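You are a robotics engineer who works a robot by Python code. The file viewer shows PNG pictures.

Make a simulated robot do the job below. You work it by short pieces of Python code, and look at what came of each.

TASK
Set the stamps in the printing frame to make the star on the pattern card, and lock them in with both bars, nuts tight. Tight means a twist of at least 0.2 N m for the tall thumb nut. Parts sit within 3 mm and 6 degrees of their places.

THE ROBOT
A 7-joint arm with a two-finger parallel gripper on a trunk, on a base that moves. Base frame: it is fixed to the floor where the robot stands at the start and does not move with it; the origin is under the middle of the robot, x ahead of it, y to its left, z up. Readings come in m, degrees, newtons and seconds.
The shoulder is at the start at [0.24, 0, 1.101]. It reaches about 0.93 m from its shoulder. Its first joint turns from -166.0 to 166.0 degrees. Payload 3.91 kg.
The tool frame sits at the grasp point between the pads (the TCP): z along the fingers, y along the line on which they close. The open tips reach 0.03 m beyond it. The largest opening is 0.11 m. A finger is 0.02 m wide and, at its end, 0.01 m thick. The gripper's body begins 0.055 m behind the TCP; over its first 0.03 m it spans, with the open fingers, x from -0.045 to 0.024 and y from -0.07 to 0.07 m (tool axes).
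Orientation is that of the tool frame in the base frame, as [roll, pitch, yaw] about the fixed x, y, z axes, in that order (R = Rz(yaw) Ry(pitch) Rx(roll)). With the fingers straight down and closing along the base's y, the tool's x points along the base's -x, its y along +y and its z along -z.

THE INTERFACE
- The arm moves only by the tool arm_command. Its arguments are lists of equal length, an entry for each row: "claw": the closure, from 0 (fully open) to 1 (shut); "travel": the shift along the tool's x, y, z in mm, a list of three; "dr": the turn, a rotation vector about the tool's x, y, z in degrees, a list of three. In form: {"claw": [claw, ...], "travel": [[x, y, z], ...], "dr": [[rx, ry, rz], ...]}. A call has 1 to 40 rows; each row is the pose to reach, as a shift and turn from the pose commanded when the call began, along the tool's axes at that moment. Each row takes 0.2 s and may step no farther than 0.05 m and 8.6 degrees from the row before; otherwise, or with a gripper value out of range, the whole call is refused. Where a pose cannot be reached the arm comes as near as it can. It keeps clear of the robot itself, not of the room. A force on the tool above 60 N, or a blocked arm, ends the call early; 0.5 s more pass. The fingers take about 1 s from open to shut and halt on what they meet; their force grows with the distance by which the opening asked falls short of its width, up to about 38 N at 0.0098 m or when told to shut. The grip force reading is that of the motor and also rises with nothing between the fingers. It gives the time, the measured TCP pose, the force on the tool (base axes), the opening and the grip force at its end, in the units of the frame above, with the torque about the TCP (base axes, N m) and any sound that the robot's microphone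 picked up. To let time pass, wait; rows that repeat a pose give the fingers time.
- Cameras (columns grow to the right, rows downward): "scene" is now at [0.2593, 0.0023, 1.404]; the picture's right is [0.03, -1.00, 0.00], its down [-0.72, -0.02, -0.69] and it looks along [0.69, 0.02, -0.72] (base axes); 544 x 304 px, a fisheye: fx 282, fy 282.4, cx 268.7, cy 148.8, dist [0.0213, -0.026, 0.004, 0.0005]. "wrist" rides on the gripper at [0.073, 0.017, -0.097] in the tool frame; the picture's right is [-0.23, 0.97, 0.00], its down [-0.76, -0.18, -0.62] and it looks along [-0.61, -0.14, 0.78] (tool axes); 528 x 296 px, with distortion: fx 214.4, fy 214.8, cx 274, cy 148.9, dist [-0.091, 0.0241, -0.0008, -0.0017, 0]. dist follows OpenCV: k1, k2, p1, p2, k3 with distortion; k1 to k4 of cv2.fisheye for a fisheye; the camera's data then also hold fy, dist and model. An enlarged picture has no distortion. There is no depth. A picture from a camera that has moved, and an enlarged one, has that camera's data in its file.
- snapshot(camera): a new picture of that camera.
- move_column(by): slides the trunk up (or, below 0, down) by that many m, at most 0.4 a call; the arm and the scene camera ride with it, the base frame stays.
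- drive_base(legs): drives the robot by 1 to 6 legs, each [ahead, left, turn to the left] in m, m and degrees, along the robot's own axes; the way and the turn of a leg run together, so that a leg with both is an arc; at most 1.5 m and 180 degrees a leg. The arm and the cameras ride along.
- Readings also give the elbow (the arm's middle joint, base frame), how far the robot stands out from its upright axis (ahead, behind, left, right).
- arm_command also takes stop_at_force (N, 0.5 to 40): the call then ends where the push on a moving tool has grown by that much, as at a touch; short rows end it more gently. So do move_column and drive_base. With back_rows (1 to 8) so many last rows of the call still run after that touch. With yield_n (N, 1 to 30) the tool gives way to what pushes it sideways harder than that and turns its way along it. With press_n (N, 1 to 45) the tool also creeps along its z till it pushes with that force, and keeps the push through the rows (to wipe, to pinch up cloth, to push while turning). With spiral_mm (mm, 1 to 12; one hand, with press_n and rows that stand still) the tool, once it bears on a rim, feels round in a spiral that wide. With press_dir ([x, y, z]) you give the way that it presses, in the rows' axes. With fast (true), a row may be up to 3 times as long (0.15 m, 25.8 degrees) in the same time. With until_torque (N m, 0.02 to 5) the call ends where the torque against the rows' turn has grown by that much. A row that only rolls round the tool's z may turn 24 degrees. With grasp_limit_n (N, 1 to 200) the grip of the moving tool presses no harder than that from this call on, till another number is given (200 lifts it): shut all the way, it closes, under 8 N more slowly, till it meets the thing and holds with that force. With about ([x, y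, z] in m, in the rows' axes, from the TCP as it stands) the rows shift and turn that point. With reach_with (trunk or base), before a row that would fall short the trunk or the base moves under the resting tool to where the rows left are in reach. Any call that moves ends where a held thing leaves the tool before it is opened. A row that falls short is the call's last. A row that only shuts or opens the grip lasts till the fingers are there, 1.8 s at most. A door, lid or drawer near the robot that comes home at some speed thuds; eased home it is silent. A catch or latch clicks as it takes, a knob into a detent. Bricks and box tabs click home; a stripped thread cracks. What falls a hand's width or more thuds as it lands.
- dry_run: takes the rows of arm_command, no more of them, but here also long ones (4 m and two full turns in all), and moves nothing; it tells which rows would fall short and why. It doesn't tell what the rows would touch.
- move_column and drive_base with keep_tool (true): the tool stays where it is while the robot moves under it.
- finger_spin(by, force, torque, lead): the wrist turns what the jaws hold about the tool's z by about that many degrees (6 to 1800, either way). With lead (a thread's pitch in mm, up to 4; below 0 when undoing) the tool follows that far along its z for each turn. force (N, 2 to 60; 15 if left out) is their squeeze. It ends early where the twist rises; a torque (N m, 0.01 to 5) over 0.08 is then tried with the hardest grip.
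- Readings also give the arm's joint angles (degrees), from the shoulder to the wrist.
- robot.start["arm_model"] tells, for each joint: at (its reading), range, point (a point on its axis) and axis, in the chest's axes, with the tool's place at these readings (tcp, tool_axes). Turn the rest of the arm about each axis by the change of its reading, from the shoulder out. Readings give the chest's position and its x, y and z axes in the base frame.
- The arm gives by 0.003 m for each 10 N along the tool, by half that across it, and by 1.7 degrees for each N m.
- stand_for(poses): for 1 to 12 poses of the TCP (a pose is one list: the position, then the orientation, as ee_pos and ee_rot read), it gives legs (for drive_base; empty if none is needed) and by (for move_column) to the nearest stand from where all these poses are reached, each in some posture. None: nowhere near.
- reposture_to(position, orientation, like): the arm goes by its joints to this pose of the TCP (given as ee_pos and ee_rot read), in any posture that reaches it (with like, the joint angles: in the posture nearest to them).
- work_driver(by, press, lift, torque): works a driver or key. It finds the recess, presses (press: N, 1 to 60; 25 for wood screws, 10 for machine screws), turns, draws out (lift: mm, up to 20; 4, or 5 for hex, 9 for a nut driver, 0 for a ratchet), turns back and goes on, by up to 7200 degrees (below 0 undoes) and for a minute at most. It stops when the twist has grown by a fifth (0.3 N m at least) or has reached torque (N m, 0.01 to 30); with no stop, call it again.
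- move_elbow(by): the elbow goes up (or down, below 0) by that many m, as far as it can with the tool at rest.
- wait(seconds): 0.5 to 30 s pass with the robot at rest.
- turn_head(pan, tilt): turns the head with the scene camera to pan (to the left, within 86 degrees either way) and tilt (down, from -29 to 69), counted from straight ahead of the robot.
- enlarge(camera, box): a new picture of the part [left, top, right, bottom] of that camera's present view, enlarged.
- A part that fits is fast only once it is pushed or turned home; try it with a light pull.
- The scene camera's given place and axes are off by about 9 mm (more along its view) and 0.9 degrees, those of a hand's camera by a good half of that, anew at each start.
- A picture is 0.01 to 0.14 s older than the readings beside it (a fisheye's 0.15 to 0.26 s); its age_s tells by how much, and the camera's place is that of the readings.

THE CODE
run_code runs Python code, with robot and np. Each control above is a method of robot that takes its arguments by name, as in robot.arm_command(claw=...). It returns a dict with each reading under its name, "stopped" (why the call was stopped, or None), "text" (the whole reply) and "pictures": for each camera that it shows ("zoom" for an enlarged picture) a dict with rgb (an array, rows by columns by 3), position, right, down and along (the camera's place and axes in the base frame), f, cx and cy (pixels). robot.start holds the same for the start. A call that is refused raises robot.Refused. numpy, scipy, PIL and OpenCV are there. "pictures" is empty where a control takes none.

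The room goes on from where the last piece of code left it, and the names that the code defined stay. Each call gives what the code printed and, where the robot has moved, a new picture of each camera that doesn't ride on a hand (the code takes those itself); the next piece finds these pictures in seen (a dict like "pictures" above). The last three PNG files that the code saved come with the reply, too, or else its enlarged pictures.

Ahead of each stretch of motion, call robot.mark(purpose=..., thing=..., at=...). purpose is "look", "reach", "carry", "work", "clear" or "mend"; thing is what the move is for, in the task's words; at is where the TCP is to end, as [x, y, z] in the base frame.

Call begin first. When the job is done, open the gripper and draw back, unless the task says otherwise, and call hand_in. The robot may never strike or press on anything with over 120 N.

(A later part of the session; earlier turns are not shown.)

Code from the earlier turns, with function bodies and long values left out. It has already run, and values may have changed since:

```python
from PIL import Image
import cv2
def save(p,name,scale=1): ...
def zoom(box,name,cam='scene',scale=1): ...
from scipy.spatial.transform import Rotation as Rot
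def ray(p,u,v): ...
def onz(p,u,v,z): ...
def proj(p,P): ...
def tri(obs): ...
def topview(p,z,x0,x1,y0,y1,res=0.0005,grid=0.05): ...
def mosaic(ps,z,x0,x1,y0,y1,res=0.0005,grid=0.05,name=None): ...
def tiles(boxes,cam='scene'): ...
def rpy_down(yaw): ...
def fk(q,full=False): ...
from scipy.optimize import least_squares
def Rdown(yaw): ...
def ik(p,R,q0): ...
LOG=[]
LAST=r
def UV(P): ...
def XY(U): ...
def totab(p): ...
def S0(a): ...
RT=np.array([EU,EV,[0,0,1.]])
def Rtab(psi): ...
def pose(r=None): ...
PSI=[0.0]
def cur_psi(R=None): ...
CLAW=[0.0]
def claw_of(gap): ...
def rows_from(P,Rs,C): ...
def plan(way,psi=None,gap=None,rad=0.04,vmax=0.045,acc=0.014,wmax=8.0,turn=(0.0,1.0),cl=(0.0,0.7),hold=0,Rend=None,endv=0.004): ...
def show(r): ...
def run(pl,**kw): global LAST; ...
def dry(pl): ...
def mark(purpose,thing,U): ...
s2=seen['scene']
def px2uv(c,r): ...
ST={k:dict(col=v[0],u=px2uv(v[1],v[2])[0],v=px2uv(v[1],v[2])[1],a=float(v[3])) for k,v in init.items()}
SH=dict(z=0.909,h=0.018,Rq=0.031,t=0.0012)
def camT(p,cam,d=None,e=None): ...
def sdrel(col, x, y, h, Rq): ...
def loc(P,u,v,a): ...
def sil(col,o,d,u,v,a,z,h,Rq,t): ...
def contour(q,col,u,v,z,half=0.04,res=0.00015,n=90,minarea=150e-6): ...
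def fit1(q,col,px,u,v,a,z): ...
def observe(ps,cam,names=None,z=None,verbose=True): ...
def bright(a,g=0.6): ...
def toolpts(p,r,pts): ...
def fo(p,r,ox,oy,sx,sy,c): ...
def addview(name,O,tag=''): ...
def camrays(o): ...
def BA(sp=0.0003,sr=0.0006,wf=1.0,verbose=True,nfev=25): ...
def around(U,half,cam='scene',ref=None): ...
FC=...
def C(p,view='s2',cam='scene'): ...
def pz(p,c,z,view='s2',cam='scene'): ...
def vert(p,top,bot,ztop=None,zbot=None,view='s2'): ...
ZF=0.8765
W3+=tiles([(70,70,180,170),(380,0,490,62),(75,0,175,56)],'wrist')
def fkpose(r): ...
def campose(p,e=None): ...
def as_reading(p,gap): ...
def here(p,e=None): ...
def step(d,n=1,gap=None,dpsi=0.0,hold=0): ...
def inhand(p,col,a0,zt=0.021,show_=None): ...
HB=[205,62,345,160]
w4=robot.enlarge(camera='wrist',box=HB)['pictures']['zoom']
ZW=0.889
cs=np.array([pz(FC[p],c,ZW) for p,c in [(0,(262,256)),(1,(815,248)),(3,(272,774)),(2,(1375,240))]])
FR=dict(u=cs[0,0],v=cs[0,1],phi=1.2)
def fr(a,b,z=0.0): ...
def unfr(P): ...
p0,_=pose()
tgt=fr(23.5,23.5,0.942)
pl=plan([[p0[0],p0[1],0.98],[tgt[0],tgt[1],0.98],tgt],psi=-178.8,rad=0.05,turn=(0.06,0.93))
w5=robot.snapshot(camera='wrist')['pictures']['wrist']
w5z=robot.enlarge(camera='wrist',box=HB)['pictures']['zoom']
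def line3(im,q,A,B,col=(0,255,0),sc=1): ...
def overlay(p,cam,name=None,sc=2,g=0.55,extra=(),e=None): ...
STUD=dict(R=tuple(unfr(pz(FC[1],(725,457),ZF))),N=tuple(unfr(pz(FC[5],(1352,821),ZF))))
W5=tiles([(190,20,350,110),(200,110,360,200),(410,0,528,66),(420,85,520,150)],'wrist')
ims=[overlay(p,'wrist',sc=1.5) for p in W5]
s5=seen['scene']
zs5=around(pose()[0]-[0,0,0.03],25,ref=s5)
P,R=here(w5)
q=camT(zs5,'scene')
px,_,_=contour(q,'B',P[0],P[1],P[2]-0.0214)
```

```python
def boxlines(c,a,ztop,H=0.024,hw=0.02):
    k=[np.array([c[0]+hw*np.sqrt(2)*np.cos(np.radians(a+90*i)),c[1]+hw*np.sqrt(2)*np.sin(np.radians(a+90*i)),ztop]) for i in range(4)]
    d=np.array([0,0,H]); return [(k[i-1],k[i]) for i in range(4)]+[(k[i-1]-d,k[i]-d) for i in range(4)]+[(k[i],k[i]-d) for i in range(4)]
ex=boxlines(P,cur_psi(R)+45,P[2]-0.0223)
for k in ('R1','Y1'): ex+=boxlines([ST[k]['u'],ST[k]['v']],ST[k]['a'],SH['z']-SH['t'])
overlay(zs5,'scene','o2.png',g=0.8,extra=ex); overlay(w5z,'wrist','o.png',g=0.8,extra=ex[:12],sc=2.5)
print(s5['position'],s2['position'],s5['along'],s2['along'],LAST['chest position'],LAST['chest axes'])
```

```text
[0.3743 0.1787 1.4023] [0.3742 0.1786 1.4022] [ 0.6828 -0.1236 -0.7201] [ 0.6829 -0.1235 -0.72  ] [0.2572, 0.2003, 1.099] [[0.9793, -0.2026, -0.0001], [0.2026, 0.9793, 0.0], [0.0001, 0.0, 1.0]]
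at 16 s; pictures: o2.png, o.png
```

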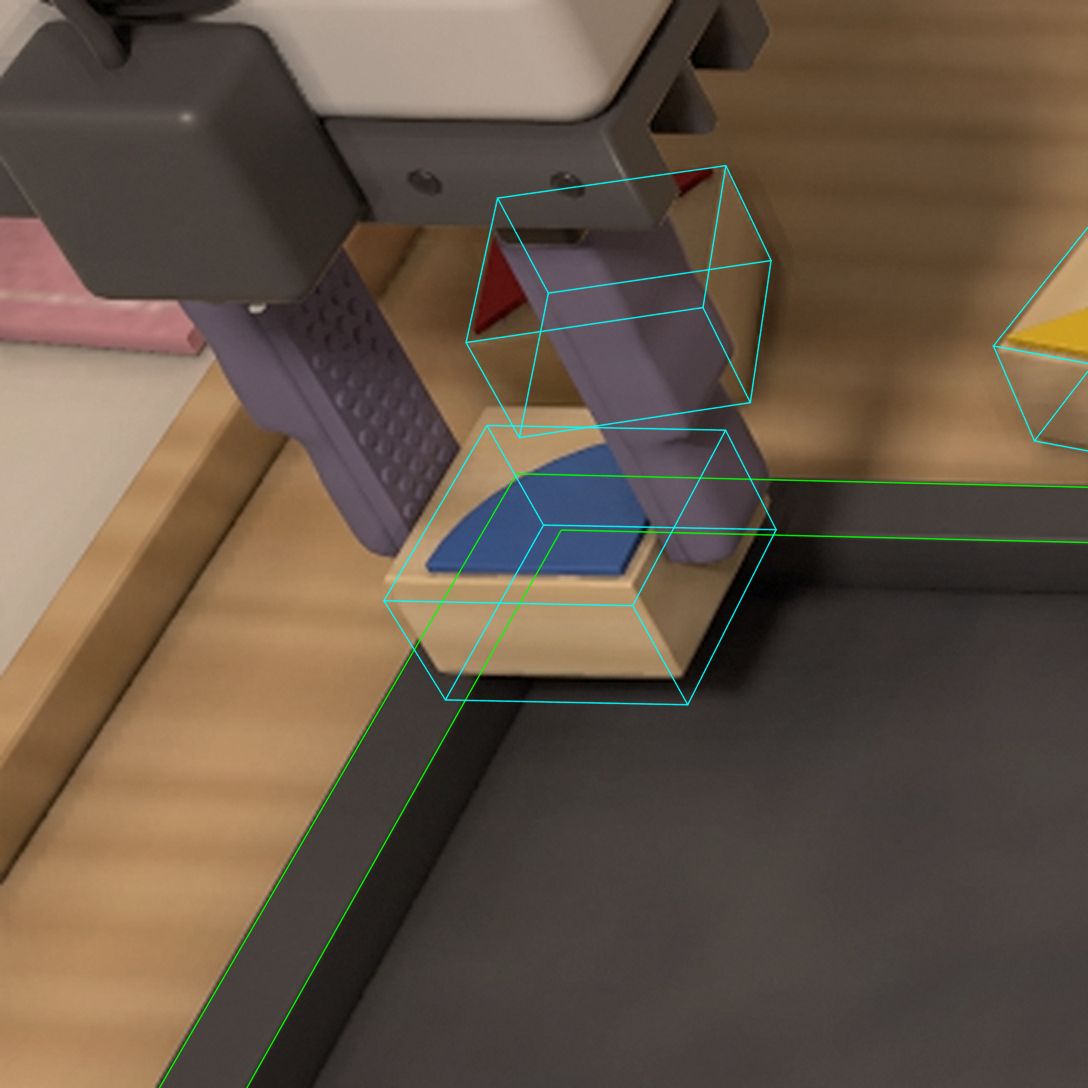

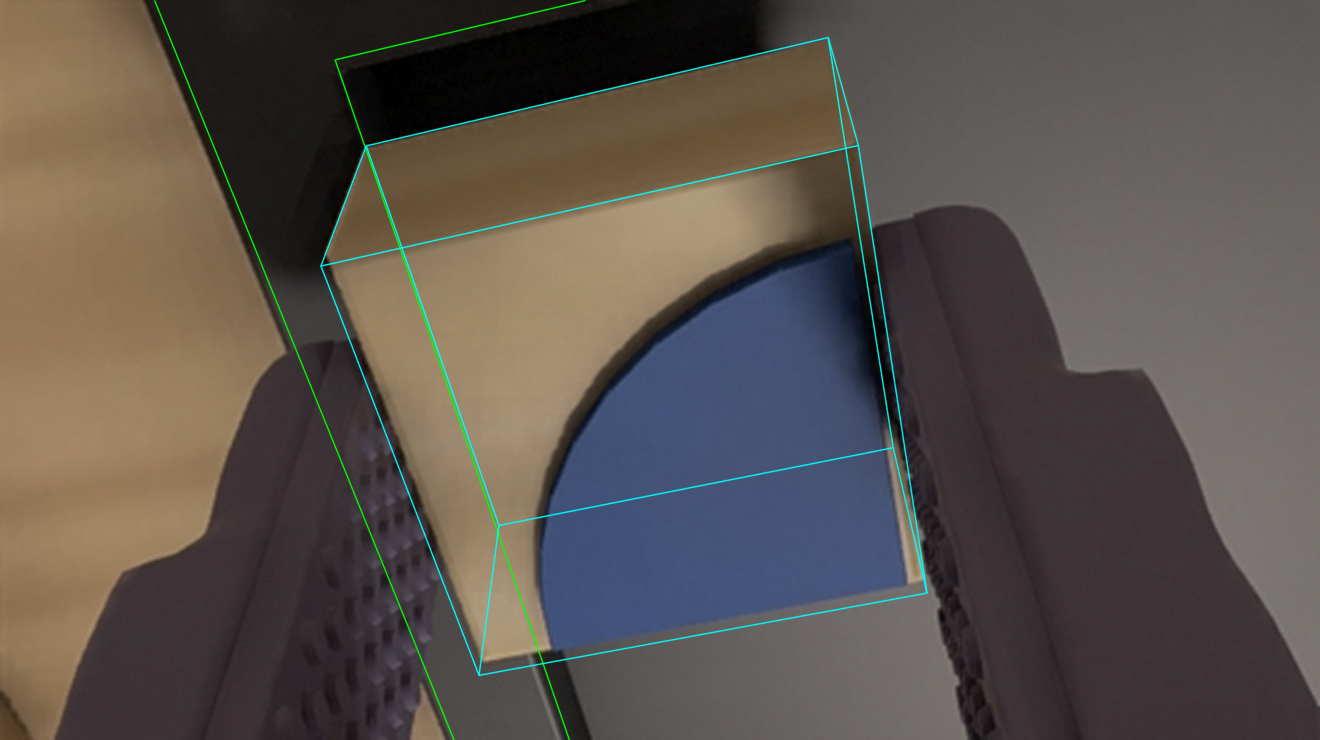

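```python
print(zs5['age_s'],w5z['age_s'])
r=robot.wait(seconds=0.5); LAST=r; show(r)
zs6=around(pose()[0]-[0,0,0.03],25,ref=s5); w6=robot.enlarge(camera='wrist',box=[190,20,350,110])['pictures']['zoom']
P,R=here(w6); print(P,campose(w6)[0],campose(w5)[0])
ex=boxlines(P,cur_psi(R)+45,P[2]-0.0223)
overlay(zs6,'scene','o2.png',g=0.8,extra=ex); overlay(w6,'wrist','o.png',sc=1.5)
```

```text
0.24 0.034
t 16.1 uvz [0.7755 0.6291 0.9427] psi -178.40 tilt [ 0.1 -0.1] F [ 0.2  0.4 -0.4] T [0.04, 0.0, -0.03] gap 0.039 grip 24.8 q [0.0, 101.8, -97.2, 78.2, -77.1, 85.6, 75.8] elb [0.663 0.285 1.168] stop: None
   >> mean force: [0.23, 0.12, 0.17]
[0.7761 0.6291 0.9428] [0.7768 0.6291 0.9429] [0.7767 0.6293 0.9425]
at 16 s; pictures: scene, o2.png, o.png
```

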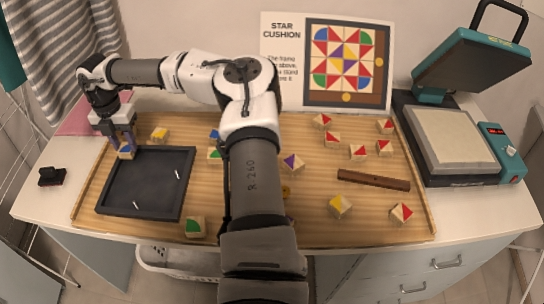

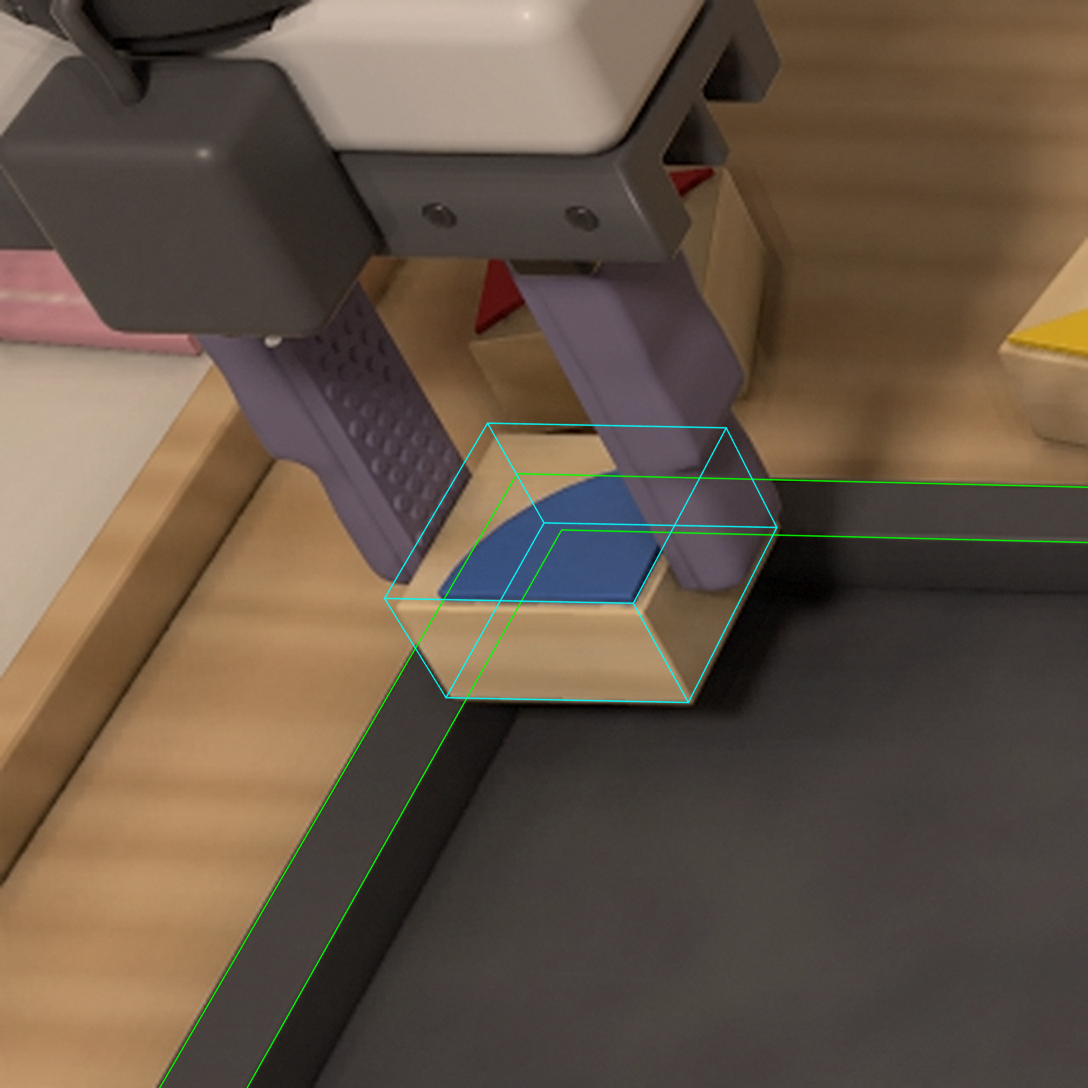

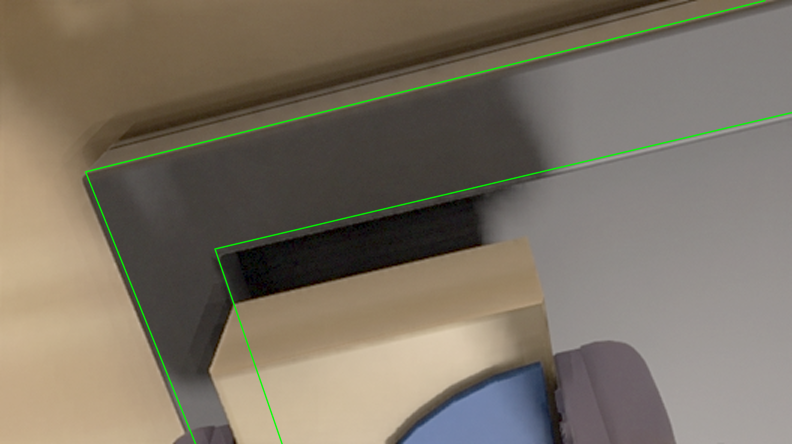

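```python
def rel(points,est,gap=None,psi=None,Rest=None):
    """rows through absolute points, given the best estimate of where the TCP is now"""
    p0,R0=pose(); c=CLAW[0] if gap is None else claw_of(gap); n=len(points)
    Rest=R0 if Rest is None else Rest
    dR=np.zeros(3) if psi is None else Rot.from_matrix(Rtab(psi)@Rest.T).as_rotvec()
    return dict(P=[p0+np.array(x)-est for x in points],Rs=[Rot.from_rotvec(dR*min(1,(i+1)/2)).as_matrix()@R0 for i in range(n)],C=[c]*n,psi=PSI[0] if psi is None else psi)
pts=[fr(24,22.3,0.938),fr(22.8,22.2,0.933),fr(22,21.8,0.9285),fr(21.2,21.1,0.926),fr(20.6,20.6,0.9245),fr(20.5,20.5,0.9235),fr(20.5,20.5,0.9227),fr(20.5,20.5,0.922)]
mark('carry','blue stamp',pts[-1])
r=run(rel(pts,P,psi=-178.8,Rest=R),stop_at_force=3)
w7=robot.enlarge(camera='wrist',box=[190,20,350,110])['pictures']['zoom']; P,R=here(w7); print(P,unfr(P)); overlay(w7,'wrist','o.png',sc=2.5)
```

```text
t 17.8 uvz [0.7793 0.6301 0.9241] psi -179.00 tilt [0.2 0. ] F [0.7 1.3 0.3] T [-0.01, 0.01, -0.02] gap 0.039 grip 24.7 q [-0.4, 100.3, -98.4, 77.5, -78.1, 84.2, 75.8] elb [0.665 0.29  1.158] stop: stopped in row 6: the force on the tool changed by as much as was asked; the commanded pose now lies on the row's line, as far along as the tool got
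   >> joints allow a turn about the tool's z of: [100.0, -240.0]
   >> stopped in row 6: the force on the tool changed by as much as was asked; the commanded pose now lies on the row's line, as far along as the tool got
[0.7803 0.6297 0.924 ] [21.1585 21.7119]
at 18 s; pictures: scene, o.png
```

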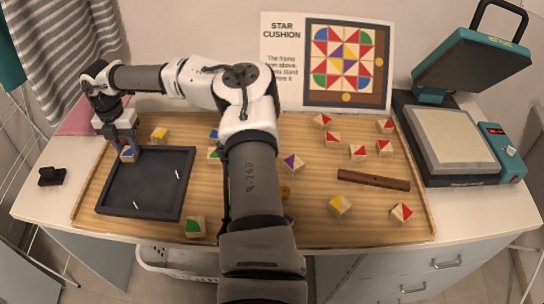

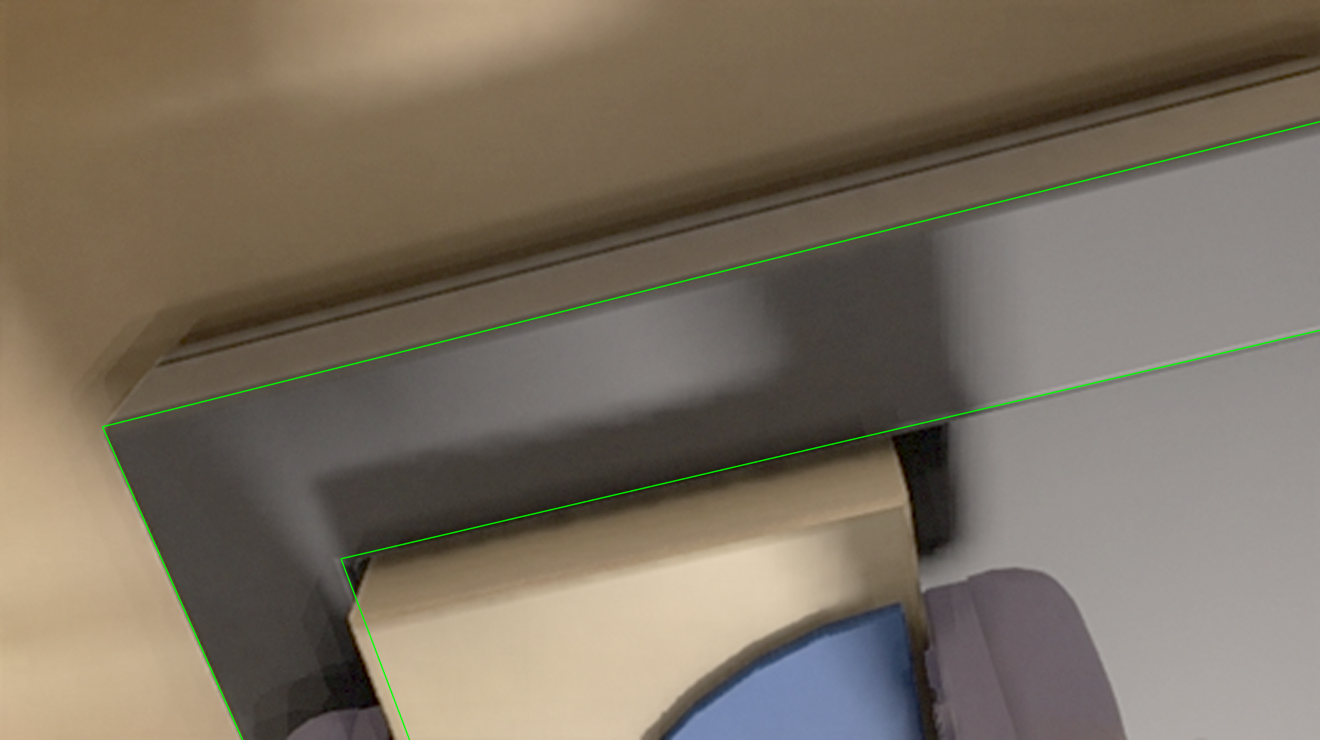

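```python
print(campose(w7)[0],unfr(campose(w7)[0]))
w7b=robot.enlarge(camera='wrist',box=[200,110,360,200])['pictures']['zoom']
w7z=robot.enlarge(camera='wrist',box=HB)['pictures']['zoom']; inhand(w7z,'B',45)
zs7=around(pose()[0]-[0,0,0.03],25,ref=s5)
Pc,Rc=campose(w7)
ex=boxlines(Pc,cur_psi(Rc)+45,Pc[2]-0.0223)
ex2=[(fr(0,0,ZF),fr(188,0,ZF)),(fr(0,0,ZF),fr(0,188,ZF))]
overlay(w7b,'wrist','o.png',sc=2.5,extra=ex2); im=overlay(zs7,'scene',g=0.6,sc=4,extra=ex2); Image.fromarray(im[900:1900,700:1900]).save('o2.png')
```

```text
[0.7813 0.6294 0.9239] [20.1549 22.0836]
in hand (du,dv,angle,depth) free z [ 0.29 -0.07 45.26 21.52] res 0.058 1.0 | fixed z [-0.05  0.02 45.26]
at 18 s; pictures: o.png, o2.png
```

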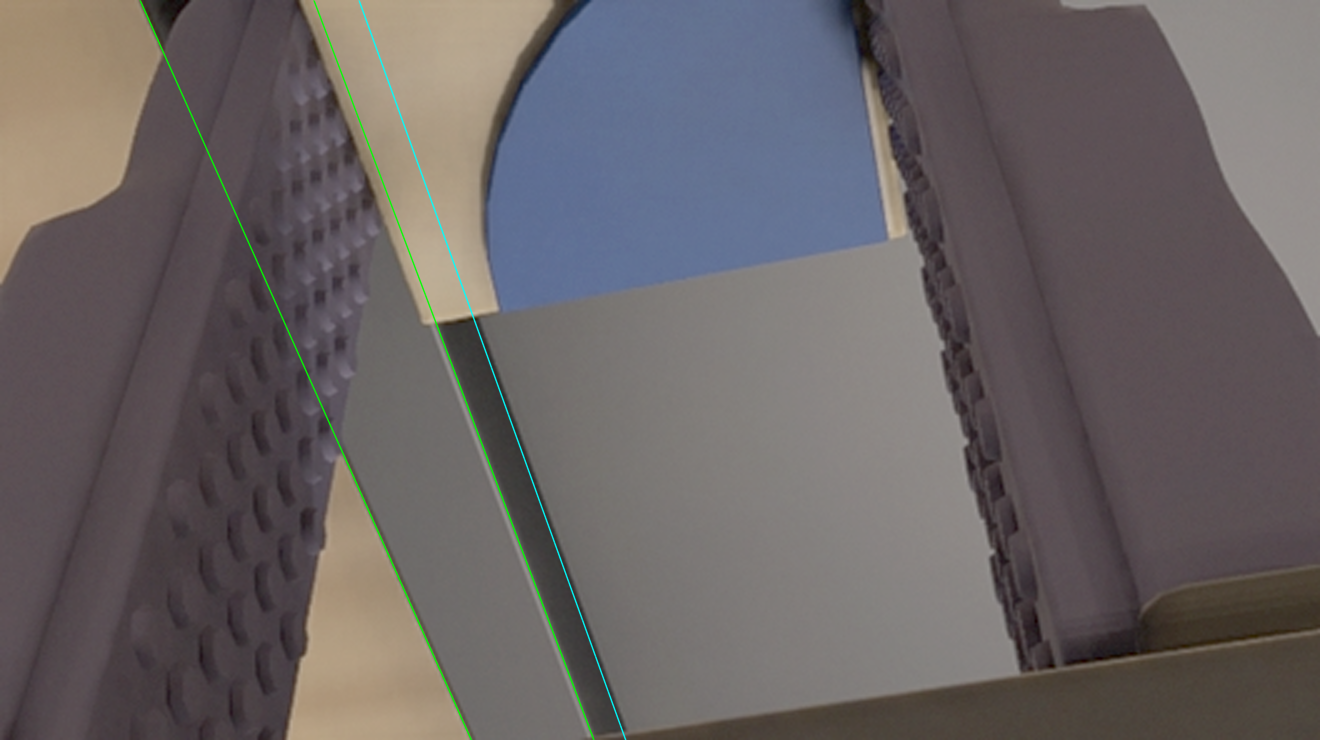

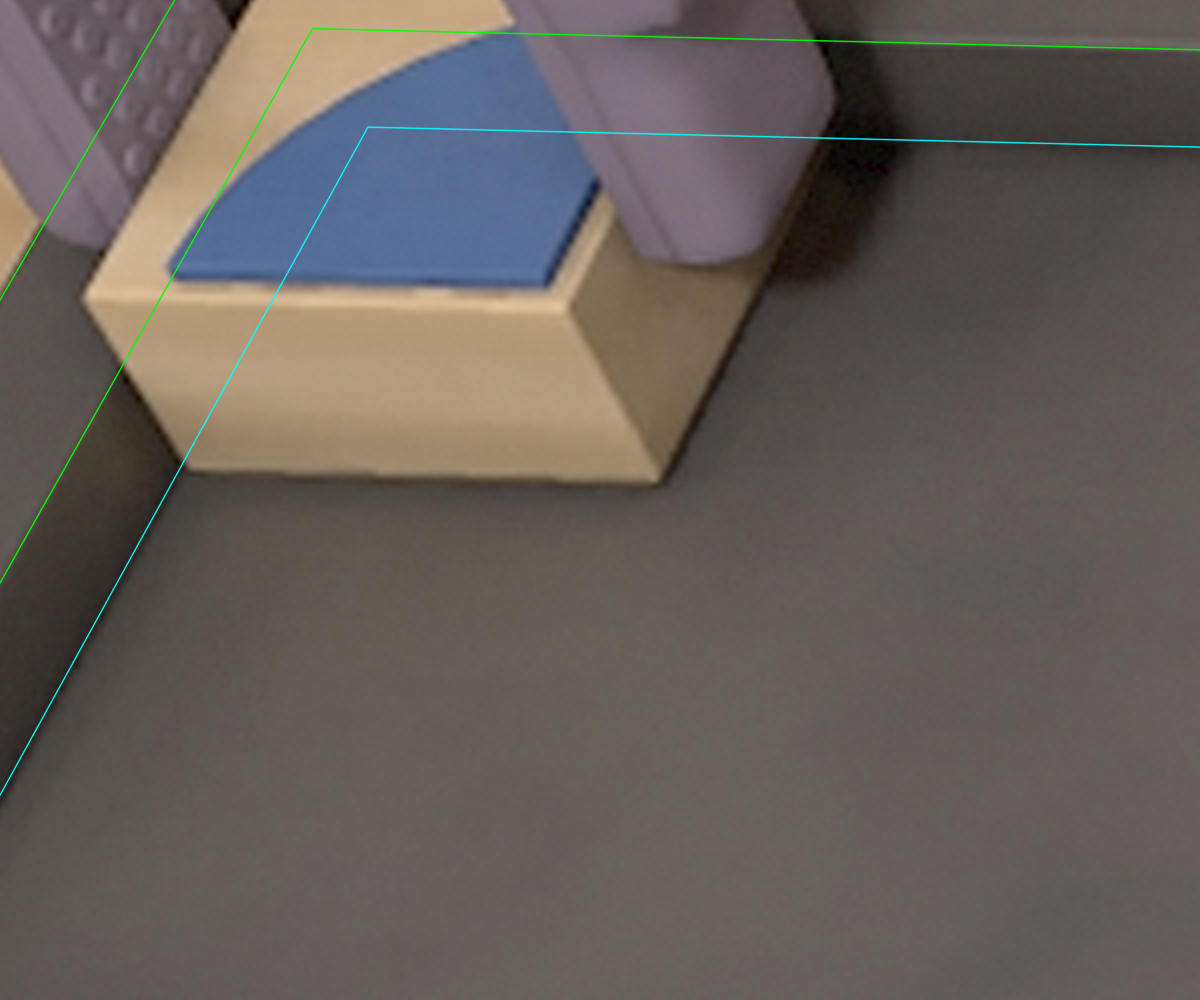

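```python
PLAN=[('B2',0,0,-135,-180),('R4',0,1,135,-90),('R5',0,2,-135,-90),('G2',0,3,135,-90),('R7',1,0,-45,0),('P1',1,1,-135,0),('Y2',1,2,135,0),('R1',1,3,45,0),
 ('R2',2,0,-135,0),('Y1',2,1,-45,0),('P2',2,2,45,0),('R6',2,3,135,0),('G1',3,0,-45,0),('R3',3,1,45,0),('R8',3,2,-45,0),('B1',3,3,45,-90)]
NAME=dict(R='red stamp',B='blue stamp',G='green stamp',P='purple stamp',Y='yellow stamp')
def wrap(a,c=0): return (a-c+180)%360-180+c
def pickpsi(i):
    k,rr,cc,at,pp=PLAN[i]; return wrap(pp+ST[k]['a']-at,-70)
def depth(i): return 0.0075 if (PLAN[i][1]==0 or PLAN[i][2]==0) else 0.0045
print([(PLAN[i][0],round(pickpsi(i))) for i in range(1,16)])
def join(*pls):
    return dict(P=sum([list(p['P']) for p in pls],[]),Rs=sum([list(p['Rs']) for p in pls],[]),C=sum([list(p['C']) for p in pls],[]),psi=pls[-1]['psi'])
def release(gap=0.046,thing='stamp'):
    mark('clear',thing,pose()[0]); return run(step([0,0,0],gap=gap))
def reach_plan(i,zc=0.972,via=()):
    k=PLAN[i][0]; s=ST[k]; p0,_=pose(); tgt=np.array([s['u'],s['v'],SH['z']-SH['t']-depth(i)+0.03])
    L=np.hypot(*(tgt-p0)[:2]); f=0.014/(L+0.08)
    return plan([[p0[0],p0[1],zc]]+[list(v) for v in via]+[[tgt[0],tgt[1],zc],tgt],psi=pickpsi(i),gap=0.054,rad=[0.036]+[0.2]*len(via)+[0.034],turn=(f,1-1.6*f),cl=(0.15,0.6),hold=1),tgt
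mark('carry','blue stamp',fr(20.2,20.2,0.9235))
r=run(step([-0.0001,0.0015,-0.0002],n=2),stop_at_force=5)
release(thing='blue stamp')
pl,tgt=reach_plan(1); dry(pl)
```

```text
[('R4', -97), ('R5', -91), ('G2', -82), ('R7', -77), ('P1', -140), ('Y2', -50), ('R1', 16), ('R2', -55), ('Y1', -101), ('P2', -123), ('R6', -90), ('G1', -84), ('R3', -133), ('R8', -52), ('B1', -9)]
t 18.4 uvz [0.7814 0.6312 0.9249] psi -179.00 tilt [0.2 0. ] F [ 0.2 -0.4  3. ] T [0.05, 0.01, 0.0] gap 0.039 grip 24.2 q [-0.6, 100.3, -98.4, 77.3, -78.2, 84.3, 75.8] elb [0.664 0.291 1.16 ] stop: None
   >> joints allow a turn about the tool's z of: [100.0, -240.0]
t 19.1 uvz [0.7797 0.6311 0.9231] psi -179.00 tilt [0.2 0. ] F [ 0.2 -0.6  0.5] T [0.0, 0.02, -0.04] gap 0.046 grip 0.0 q [-0.5, 100.2, -98.5, 77.3, -78.2, 84.2, 75.8] elb [0.664 0.291 1.16 ] stop: None
   >> mean force: [0.04, -0.26, 1.24]
   >> joints allow a turn about the tool's z of: [100.0, -240.0]
18 rows: every row is in reach
at 19 s; pictures: scene
```

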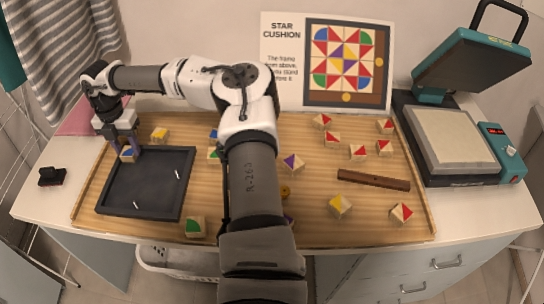

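```python
def meas(r=None):
    r=r or LAST
    return UV(np.array(r['ee_pos'])), RT@Rot.from_euler('xyz',r['ee_rot'],degrees=True).as_matrix()
CMD=[np.array([0.7808,0.6311,0.9238]),Rtab(-178.9)]
def pose(r=None): return (CMD[0].copy(),CMD[1].copy()) if r is None else meas(r)
def here(p):
    P,R=campose(p); P2,R2=meas()
    return (P+P2)/2, R@Rot.from_rotvec(Rot.from_matrix(R.T@R2).as_rotvec()/2).as_matrix()
ERR=[]
def run(pl,gain=0.2,**kw):
    global LAST,WS
    r=robot.arm_command(**rows_from(pl['P'],pl['Rs'],pl['C']),**kw); LAST=r; LOG.append({k:v for k,v in r.items() if k!='pictures'})
    CLAW[0]=pl['C'][-1]; WS=robot.snapshot(camera='wrist')['pictures']['wrist']; P,R=here(WS)
    if r['stopped'] is None:
        PSI[0]=pl['psi']; CMD[0]=np.array(pl['P'][-1]); CMD[1]=np.array(pl['Rs'][-1])
        e=P-CMD[0]; er=Rot.from_matrix(R@CMD[1].T).as_rotvec(); ERR.append(np.r_[e*1e3,np.degrees(er)])
        print('meas-cmd',ERR[-1].round(2)); CMD[0]=CMD[0]+gain*e; CMD[1]=Rot.from_rotvec(gain*er).as_matrix()@CMD[1]
    else:
        PSI[0]=min([cur for cur in [pl['psi'],PSI[0]]],key=lambda y:abs(wrap(y-cur_psi(R)))); CMD[0]=P; CMD[1]=R
    show(r); return r
def show(r):
    p,R=meas(r); tilt=np.degrees(R[:2,2])
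    print('t',r['clock'],'uvz',p,'psi %.2f'%cur_psi(R),'tilt',tilt.round(2),'F',UV(np.array(r['ft_force'])).round(1),'T',r['wrist_torque'],'gap',r['finger_gap'],'grip',r['grip_force'],'q',r['joint angles'],'elb',UV(np.array(r['elbow'])).round(3))
    known=set(robot.start.keys())
    for l in r['text'].split('\n'):
        if l.split(':')[0] not in known and not l.startswith('joints allow'): print('   >>',l)
ST['B2'].update(u=fr(20.2,20.2)[0],v=fr(20.2,20.2)[1],a=-133.8,z=0.9023,placed=True)
pl,tgt=reach_plan(1); mark('reach','red stamp',tgt); r=run(pl)
def relang(i): return wrap(PLAN[i][3]-PLAN[i][4])
def handview(): return robot.enlarge(camera='wrist',box=HB)['pictures']['zoom']
wz=handview(); ih=inhand(wz,'R',relang(1),zt=0.0216); save(WS,'w.png',2)
def frameview(name='o.png'):
    global SF
    SF=tiles([(105,130,195,220)]); O=observe(SF,'scene',[k for k in ST if ST[k].get('placed')],verbose=False)
    for k,o in O.items(): print(k,'frame pos',unfr(o['fit']).round(2),'angle %.2f'%wrap(o['fit'][2]-FR['phi']-[p[3] for p in PLAN if p[0]==k][0]),'res %.2f %.2f'%o['fit'][3:])
    if name: overlay(SF[0],'scene',name,g=0.75)
    return O
O=frameview()
```

```text
meas-cmd [-1.88  0.49 -0.08  0.35  0.02 -0.44]
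t 22.9 uvz [0.8644 0.0939 0.9189] psi -97.30 tilt [-0.05  0.41] F [ 0.4 -0.2 -0.6] T [0.0, 0.0, 0.01] gap 0.0539 grip 0.0 q [59.0, 95.0, -91.9, 85.5, -84.6, 88.4, -56.0] elb [ 0.525 -0.037  1.128]
in hand (du,dv,angle,depth) free z [  -0.19    2.1  -134.47   21.15] res 0.05 0.89 | fixed z [   0.03    2.02 -134.48]
B2 frame pos [21.47 21.35] angle -0.01 res 0.04 1.00
at 23 s; pictures: scene, w.png, o.png
```

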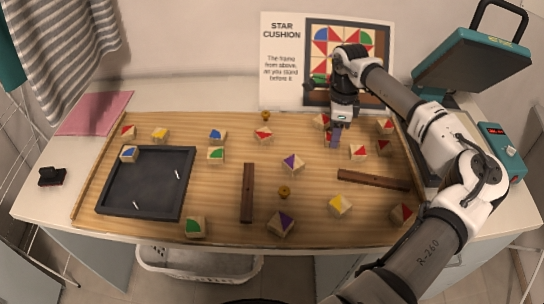

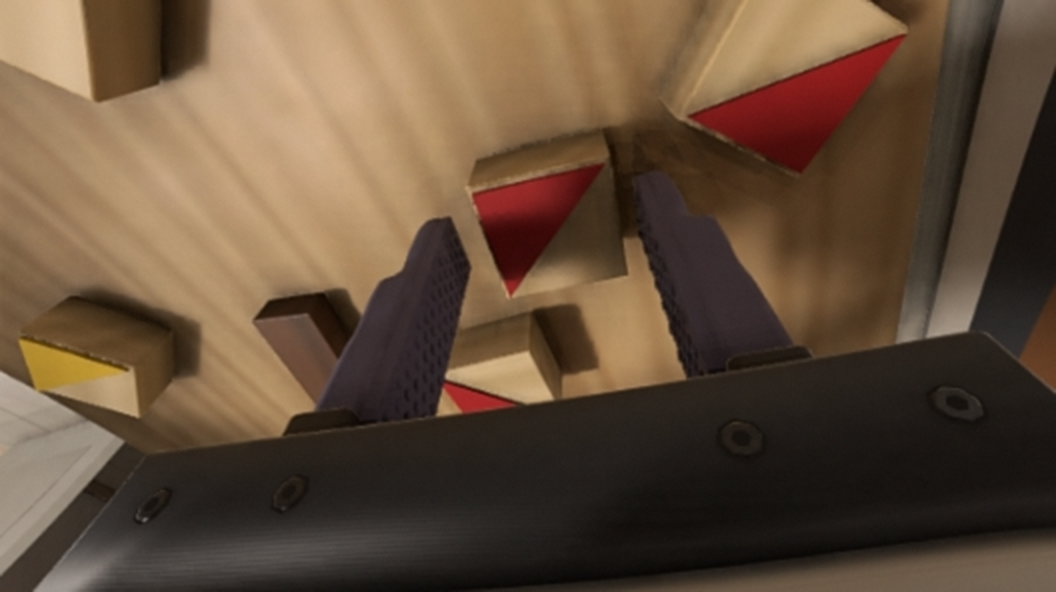

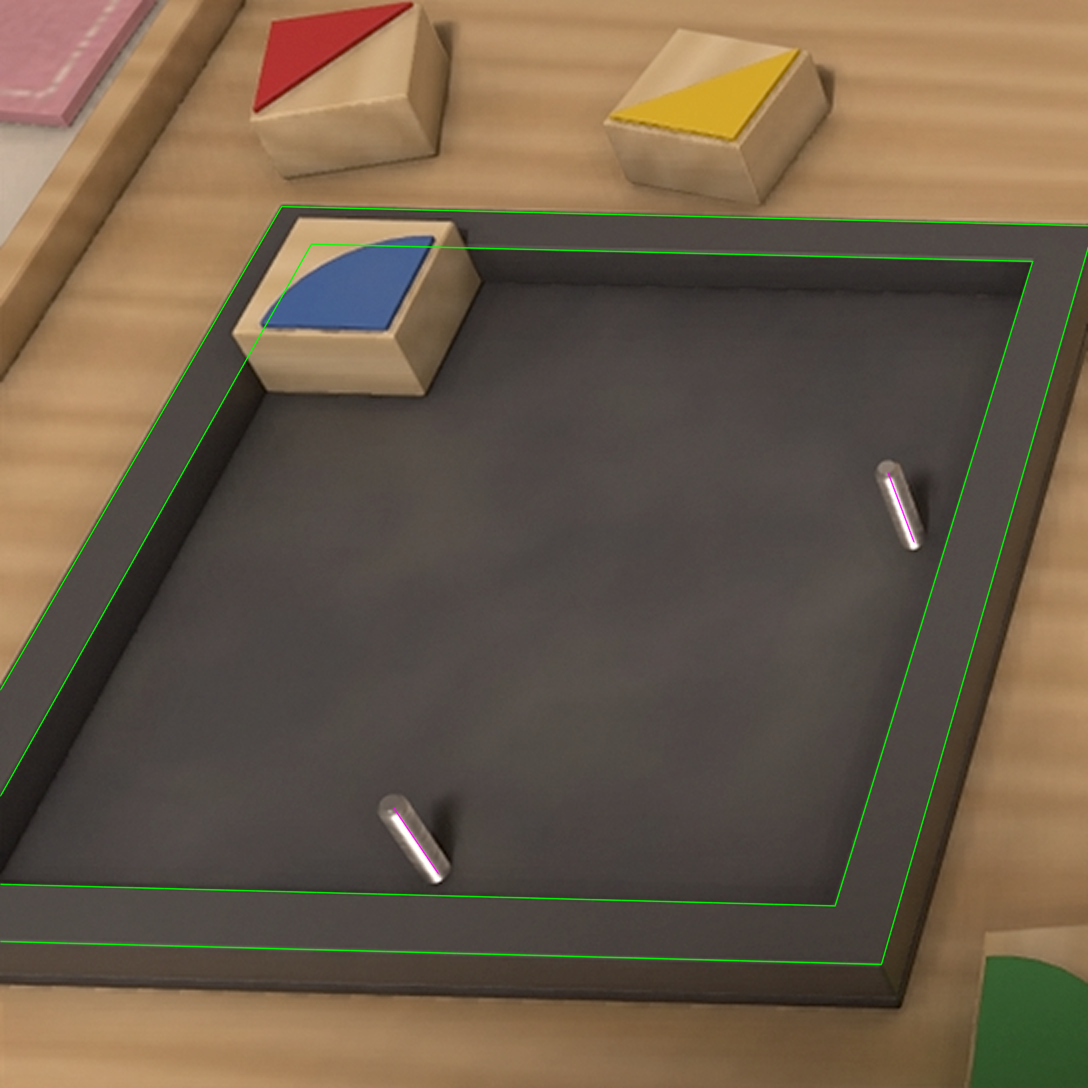

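```python
# undo the plain gain, use a small Kalman filter for the commanded pose
e=ERR[-1]; CMD[0]=CMD[0]-0.2*e[:3]*1e-3; CMD[1]=Rot.from_rotvec(-0.2*np.radians(e[3:])).as_matrix()@CMD[1]
KP=[np.diag([0.5e-3]*3+[np.radians(0.25)]*3)**2]
def skew(v): return np.array([[0,-v[2],v[1]],[v[2],0,-v[0]],[-v[1],v[0],0]])
def kf_move(D):
    A=np.eye(6); A[:3,3:]=-skew(D); KP[0]=A@KP[0]@A.T+np.diag([0.08e-3]*3+[np.radians(0.005)]*3)**2
def kf_meas(e,sp=0.65e-3,sr=0.22):
    Rm=np.diag([sp]*3+[np.radians(sr)]*3)**2; K=KP[0]@np.linalg.inv(KP[0]+Rm); x=K@e; KP[0]=(np.eye(6)-K)@KP[0]
    CMD[0]=CMD[0]+x[:3]; CMD[1]=Rot.from_rotvec(x[3:]).as_matrix()@CMD[1]
kf_move(CMD[0]-np.array([0.7808,0.6311,0.9238])); kf_meas(np.r_[e[:3]*1e-3,np.radians(e[3:])]); print(CMD[0],cur_psi())
def run(pl,contact=False,**kw):
    global LAST,WS
    r=robot.arm_command(**rows_from(pl['P'],pl['Rs'],pl['C']),**kw); LAST=r; LOG.append({k:v for k,v in r.items() if k!='pictures'})
    CLAW[0]=pl['C'][-1]; WS=robot.snapshot(camera='wrist')['pictures']['wrist']; P,R=here(WS)
    if r['stopped'] is None:
        kf_move(np.array(pl['P'][-1])-CMD[0]); PSI[0]=pl['psi']; CMD[0]=np.array(pl['P'][-1]); CMD[1]=np.array(pl['Rs'][-1])
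        e=P-CMD[0]; er=Rot.from_matrix(R@CMD[1].T).as_rotvec(); ERR.append(np.r_[e*1e3,np.degrees(er)])
        print('meas-cmd',ERR[-1].round(2))
        if not contact: kf_meas(np.r_[e,er],sr=0.35)
    else:
        j=int(np.argmin([np.linalg.norm(x-P) for x in pl['P']])); ps=PSI[0]
        for Rk in pl['Rs'][:j+1]: ps=wrap(np.degrees(np.arctan2(-Rk[1,0],-Rk[0,0])),ps)
        PSI[0]=ps; CMD[0]=P; CMD[1]=np.array(pl['Rs'][j]); KP[0][:3,:]=0; KP[0][:,:3]=0; KP[0][:3,:3]=np.eye(3)*0.7e-3**2
    show(r); return r
ZS=0.9011; ZA=0.9024
ST['B2']['z']=ZS; O=frameview(None)
def update_placed(O):
    for k,o in O.items():
        if o['fit'][4]>0.8: ST[k].update(u=o['fit'][0],v=o['fit'][1],a=o['fit'][2])
update_placed(O)
def tool2tab(x,y,psi):
    c,s=np.cos(np.radians(psi)),np.sin(np.radians(psi)); return np.array([c*x-s*y,s*x+c*y,0.0])
HELD={}
def grasp(i,ih):
    k=PLAN[i][0]; zt=0.03-SH['t']-depth(i)
    d=tool2tab(ih[0]*1e-3,ih[1]*1e-3,cur_psi()); d[2]=zt-ih[3]*1e-3
    assert np.abs(d).max()<0.005
    mark('reach',NAME[k[0]],pose()[0]+d)
    r=run(step(d,gap=0.031,hold=1),contact=True)
    wz=handview(); ih=inhand(wz,k[0],relang(i),zt=zt); HELD['ih']=ih; HELD['i']=i
    assert 0.036<r['finger_gap']<0.042 and r['grip_force']>12
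    return ih
PITCH=40.3
def cell(i): return np.array([20.2+PITCH*PLAN[i][1],20.2+PITCH*PLAN[i][2]])
def zplace(i):
    ih=HELD['ih']
    return ZA+ih[3]*1e-3 if depth(i)>0.006 else ZA+0.03+0.0008
def carry_plan(i,off=(3.5,3.5),dz=0.002,zc=0.982,via=()):
    k,rr,cc,at,pp=PLAN[i]; ih=HELD['ih']; psi=pp+FR['phi']-wrap(ih[2]-relang(i))
    c=cell(i)+off; tgt=fr(c[0],c[1],zplace(i)+dz)-tool2tab(ih[0]*1e-3,ih[1]*1e-3,psi)
    p0,_=pose(); L=np.hypot(*(tgt-p0)[:2]); f=0.022/(L+0.11)
    top=tgt+(fr(2,2)-fr(0,0)); top[2]=zc
    return plan([[p0[0],p0[1],zc]]+[list(v) for v in via]+[top,tgt],psi=psi,rad=[0.04]+[0.2]*len(via)+[0.03],turn=(f,1-1.5*f),hold=1,endv=0.003),tgt
grasp(1,ih)
pl,tgt=carry_plan(1); dry(pl); mark('carry','red stamp',tgt); r=run(pl); save(WS,'w.png',2)
```

```text
[0.8639 0.0932 0.9183] -97.08302921073364
B2 frame pos [20.37 20.47] angle 0.02 res 0.05 1.00
meas-cmd [ 0.08  0.17 -0.22  0.23  0.14  0.2 ]
t 23.8 uvz [0.8652 0.0938 0.9184] psi -96.90 tilt [-0.16  0.32] F [-0.1 -1.6 -0.3] T [-0.01, 0.0, 0.02] gap 0.0388 grip 30.1 q [58.7, 95.1, -91.8, 85.0, -84.5, 88.5, -56.6] elb [ 0.53  -0.038  1.134]
in hand (du,dv,angle,depth) free z [   0.07    0.15 -134.91   22.42] res 0.049 0.82 | fixed z [  -0.31    0.28 -134.84]
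18 rows: every row is in reach
meas-cmd [-0.58  0.13 -0.14  0.17  0.05 -0.01]
t 27.6 uvz [0.777  0.5879 0.9266] psi -88.90 tilt [-0.   0.2] F [-0.3  0.5  0.2] T [0.01, -0.02, 0.02] gap 0.0388 grip 30.0 q [7.1, 98.3, -94.1, 85.2, -81.3, 86.5, -13.4] elb [0.666 0.246 1.148]
at 28 s; pictures: scene, w.png
```

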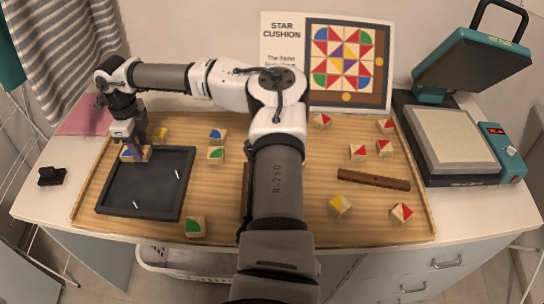

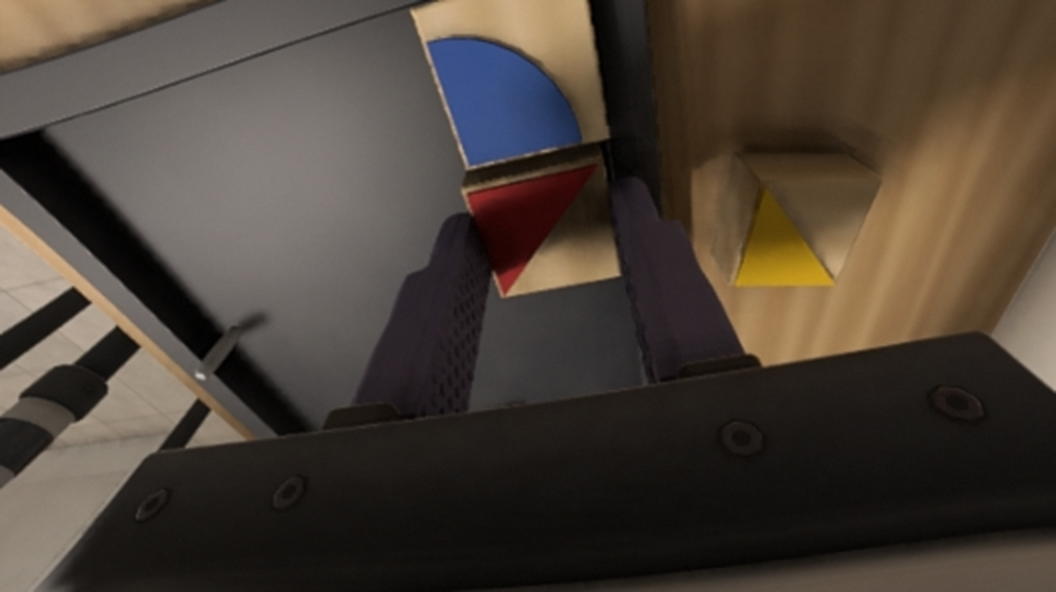

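```python
def wtile(U,half=48):
    return around(U,half,'wrist',ref=WS)
def locate(i,dbg=None,verbose=True):
    """TCP pose from the placed stamps seen by the wrist camera, and the held stamp's place in the frame"""
    k=PLAN[i][0]; P0,R0=campose(WS); obs=[]; ims=[]
    zT=0.5*(here(WS)[0][2]+pose()[0][2]); e0=np.r_[0,0,0,0,0,zT-P0[2]]
    for n,s in ST.items():
        if not s.get('placed') or np.hypot(s['u']-P0[0],s['v']-P0[1])>0.10: continue
        c=proj(camT(WS,'wrist'),[s['u'],s['v'],ZA])[0]
        if not(20<c[0]<508 and 5<c[1]<205-0.15*(c[0]-264)): continue
        p=wtile([s['u'],s['v'],ZA],half=85); q=camT(p,'wrist',None,e0)
        cc=np.array([s['u'],s['v']])+0.006*np.array([np.cos(np.radians(s['a'])),np.sin(np.radians(s['a']))])
        o=contour(q,s['col'],cc[0],cc[1],ZA,half=0.035,res=0.00012,n=120,minarea=200e-6)
        if o is None: continue
        f=fit1(q,s['col'],o[0],s['u'],s['v'],s['a'],ZA); dd=(np.array(f[:2])-[s['u'],s['v']])*1e3
        good=f[4]>0.8 and o[2]>480e-6 and np.abs(dd).max()<5
        if verbose: print('  ',n,'shift',dd.round(2),'ang %.2f'%wrap(f[2]-s['a']),'res %.2f inl %.2f area %.0f'%(f[3],f[4],o[2]*1e6),'' if good else 'not used')
        if good: obs.append(np.r_[dd,wrap(f[2]-s['a']),np.hypot(s['u']-P0[0],s['v']-P0[1]),s['u']-P0[0],s['v']-P0[1]])
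        im=p['rgb'].copy()
        for x in o[0]: cv2.circle(im,tuple(int(round(t)) for t in x),1,(0,255,0),-1)
        ims.append(im)
    p=handview(); q=camT(p,'wrist',None,e0); zh=zT-HELD['zt']
    a0=cur_psi(R0)+relang(i); o=contour(q,k[0],P0[0],P0[1],zh,half=0.035,res=0.0001,n=150); f=fit1(q,k[0],o[0],P0[0],P0[1],a0,zh)
    im=p['rgb'].copy()
    for x in o[0]: cv2.circle(im,tuple(int(round(t)) for t in x),1,(0,255,0),-1)
    ims.append(im)
    if dbg: ims=(ims+[np.zeros_like(im)])[:len(ims)+len(ims)%2]; Image.fromarray(bright(np.vstack([np.hstack(ims[j:j+2]) for j in range(0,len(ims),2)]),0.7)).save(dbg)
    if obs:
        obs=np.array(obs); w=1/obs[:,3]**3; w/=w.sum(); sh=w@obs[:,:2]*1e-3; da=0.5*(w@obs[:,2])
    else: sh=(P0-0.5*(here(WS)[0]+pose()[0]))[:2]; da=0; print('   no neighbour seen')
    c=np.array(f[:2])-sh; ang=wrap(f[2]-da-FR['phi']-PLAN[i][3])
    print('held stamp at',unfr(c).round(2),'for',cell(i),'angle %.2f'%ang,'inl %.2f'%f[4],'zT %.4f'%zT,'| by readings',unfr(0.5*(here(WS)[0]+pose()[0])).round(2))
    return unfr(c),ang,zT
HELD['zt']=0.0215
L=locate(1,'o.png')
```

```text
B2 shift [-0.2  -0.08] ang -0.18 res 0.05 inl 1.00 area 766 
held stamp at [23.15 63.6 ] for [20.2 60.5] angle 0.02 inl 1.00 zT 0.9267 | by readings [24.24 63.84]
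at 28 s; pictures: o.png
```

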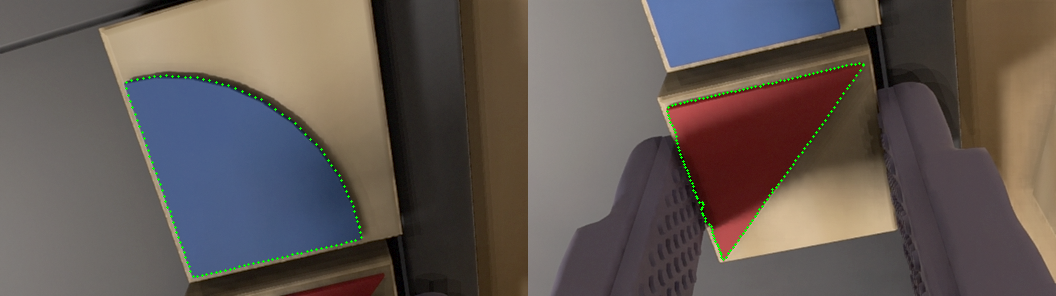

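```python
def zplace(i): return ZA+HELD['zt'] if depth(i)>0.006 else ZA+0.03+0.0008
def slide(i,L,goal=None,dzf=0.0):
    c,ang,zT=L; goal=cell(i) if goal is None else goal
    d=fr(*goal)-fr(*c); dz=zplace(i)+dzf-zT; p0,R0=pose()
    fs=[(0.5,0.25),(0.9,0.55),(1,1),(1,1)]
    pl=dict(P=[p0+d*a+np.array([0,0,dz*b]) for a,b in fs],Rs=[Rot.from_euler('z',-ang*min(1,2*a),degrees=True).as_matrix()@R0 for a,b in fs],C=[CLAW[0]]*4,psi=PSI[0]-ang)
    mark('carry',NAME[PLAN[i][0][0]],pl['P'][-1]); return run(pl,contact=True)
r=slide(1,L,goal=np.array([20.35,60.7])); L=locate(1,'o.png')
```

```text
meas-cmd [-0.    0.72  0.92  0.2   0.01  0.07]
t 28.5 uvz [0.7804 0.591  0.9253] psi -88.90 tilt [-0.   0.2] F [ 0.3 -0.3  0.2] T [0.01, 0.06, 0.01] gap 0.0388 grip 30.4 q [6.4, 98.1, -94.4, 84.1, -81.4, 86.4, -13.8] elb [0.667 0.247 1.146]
   B2 shift [-0.16  1.05] ang -0.12 res 0.03 inl 1.00 area 770 
held stamp at [20.28 60.74] for [20.2 60.5] angle 0.03 inl 1.00 zT 0.9244 | by readings [21.24 60.63]
at 29 s; pictures: scene, o.png
```

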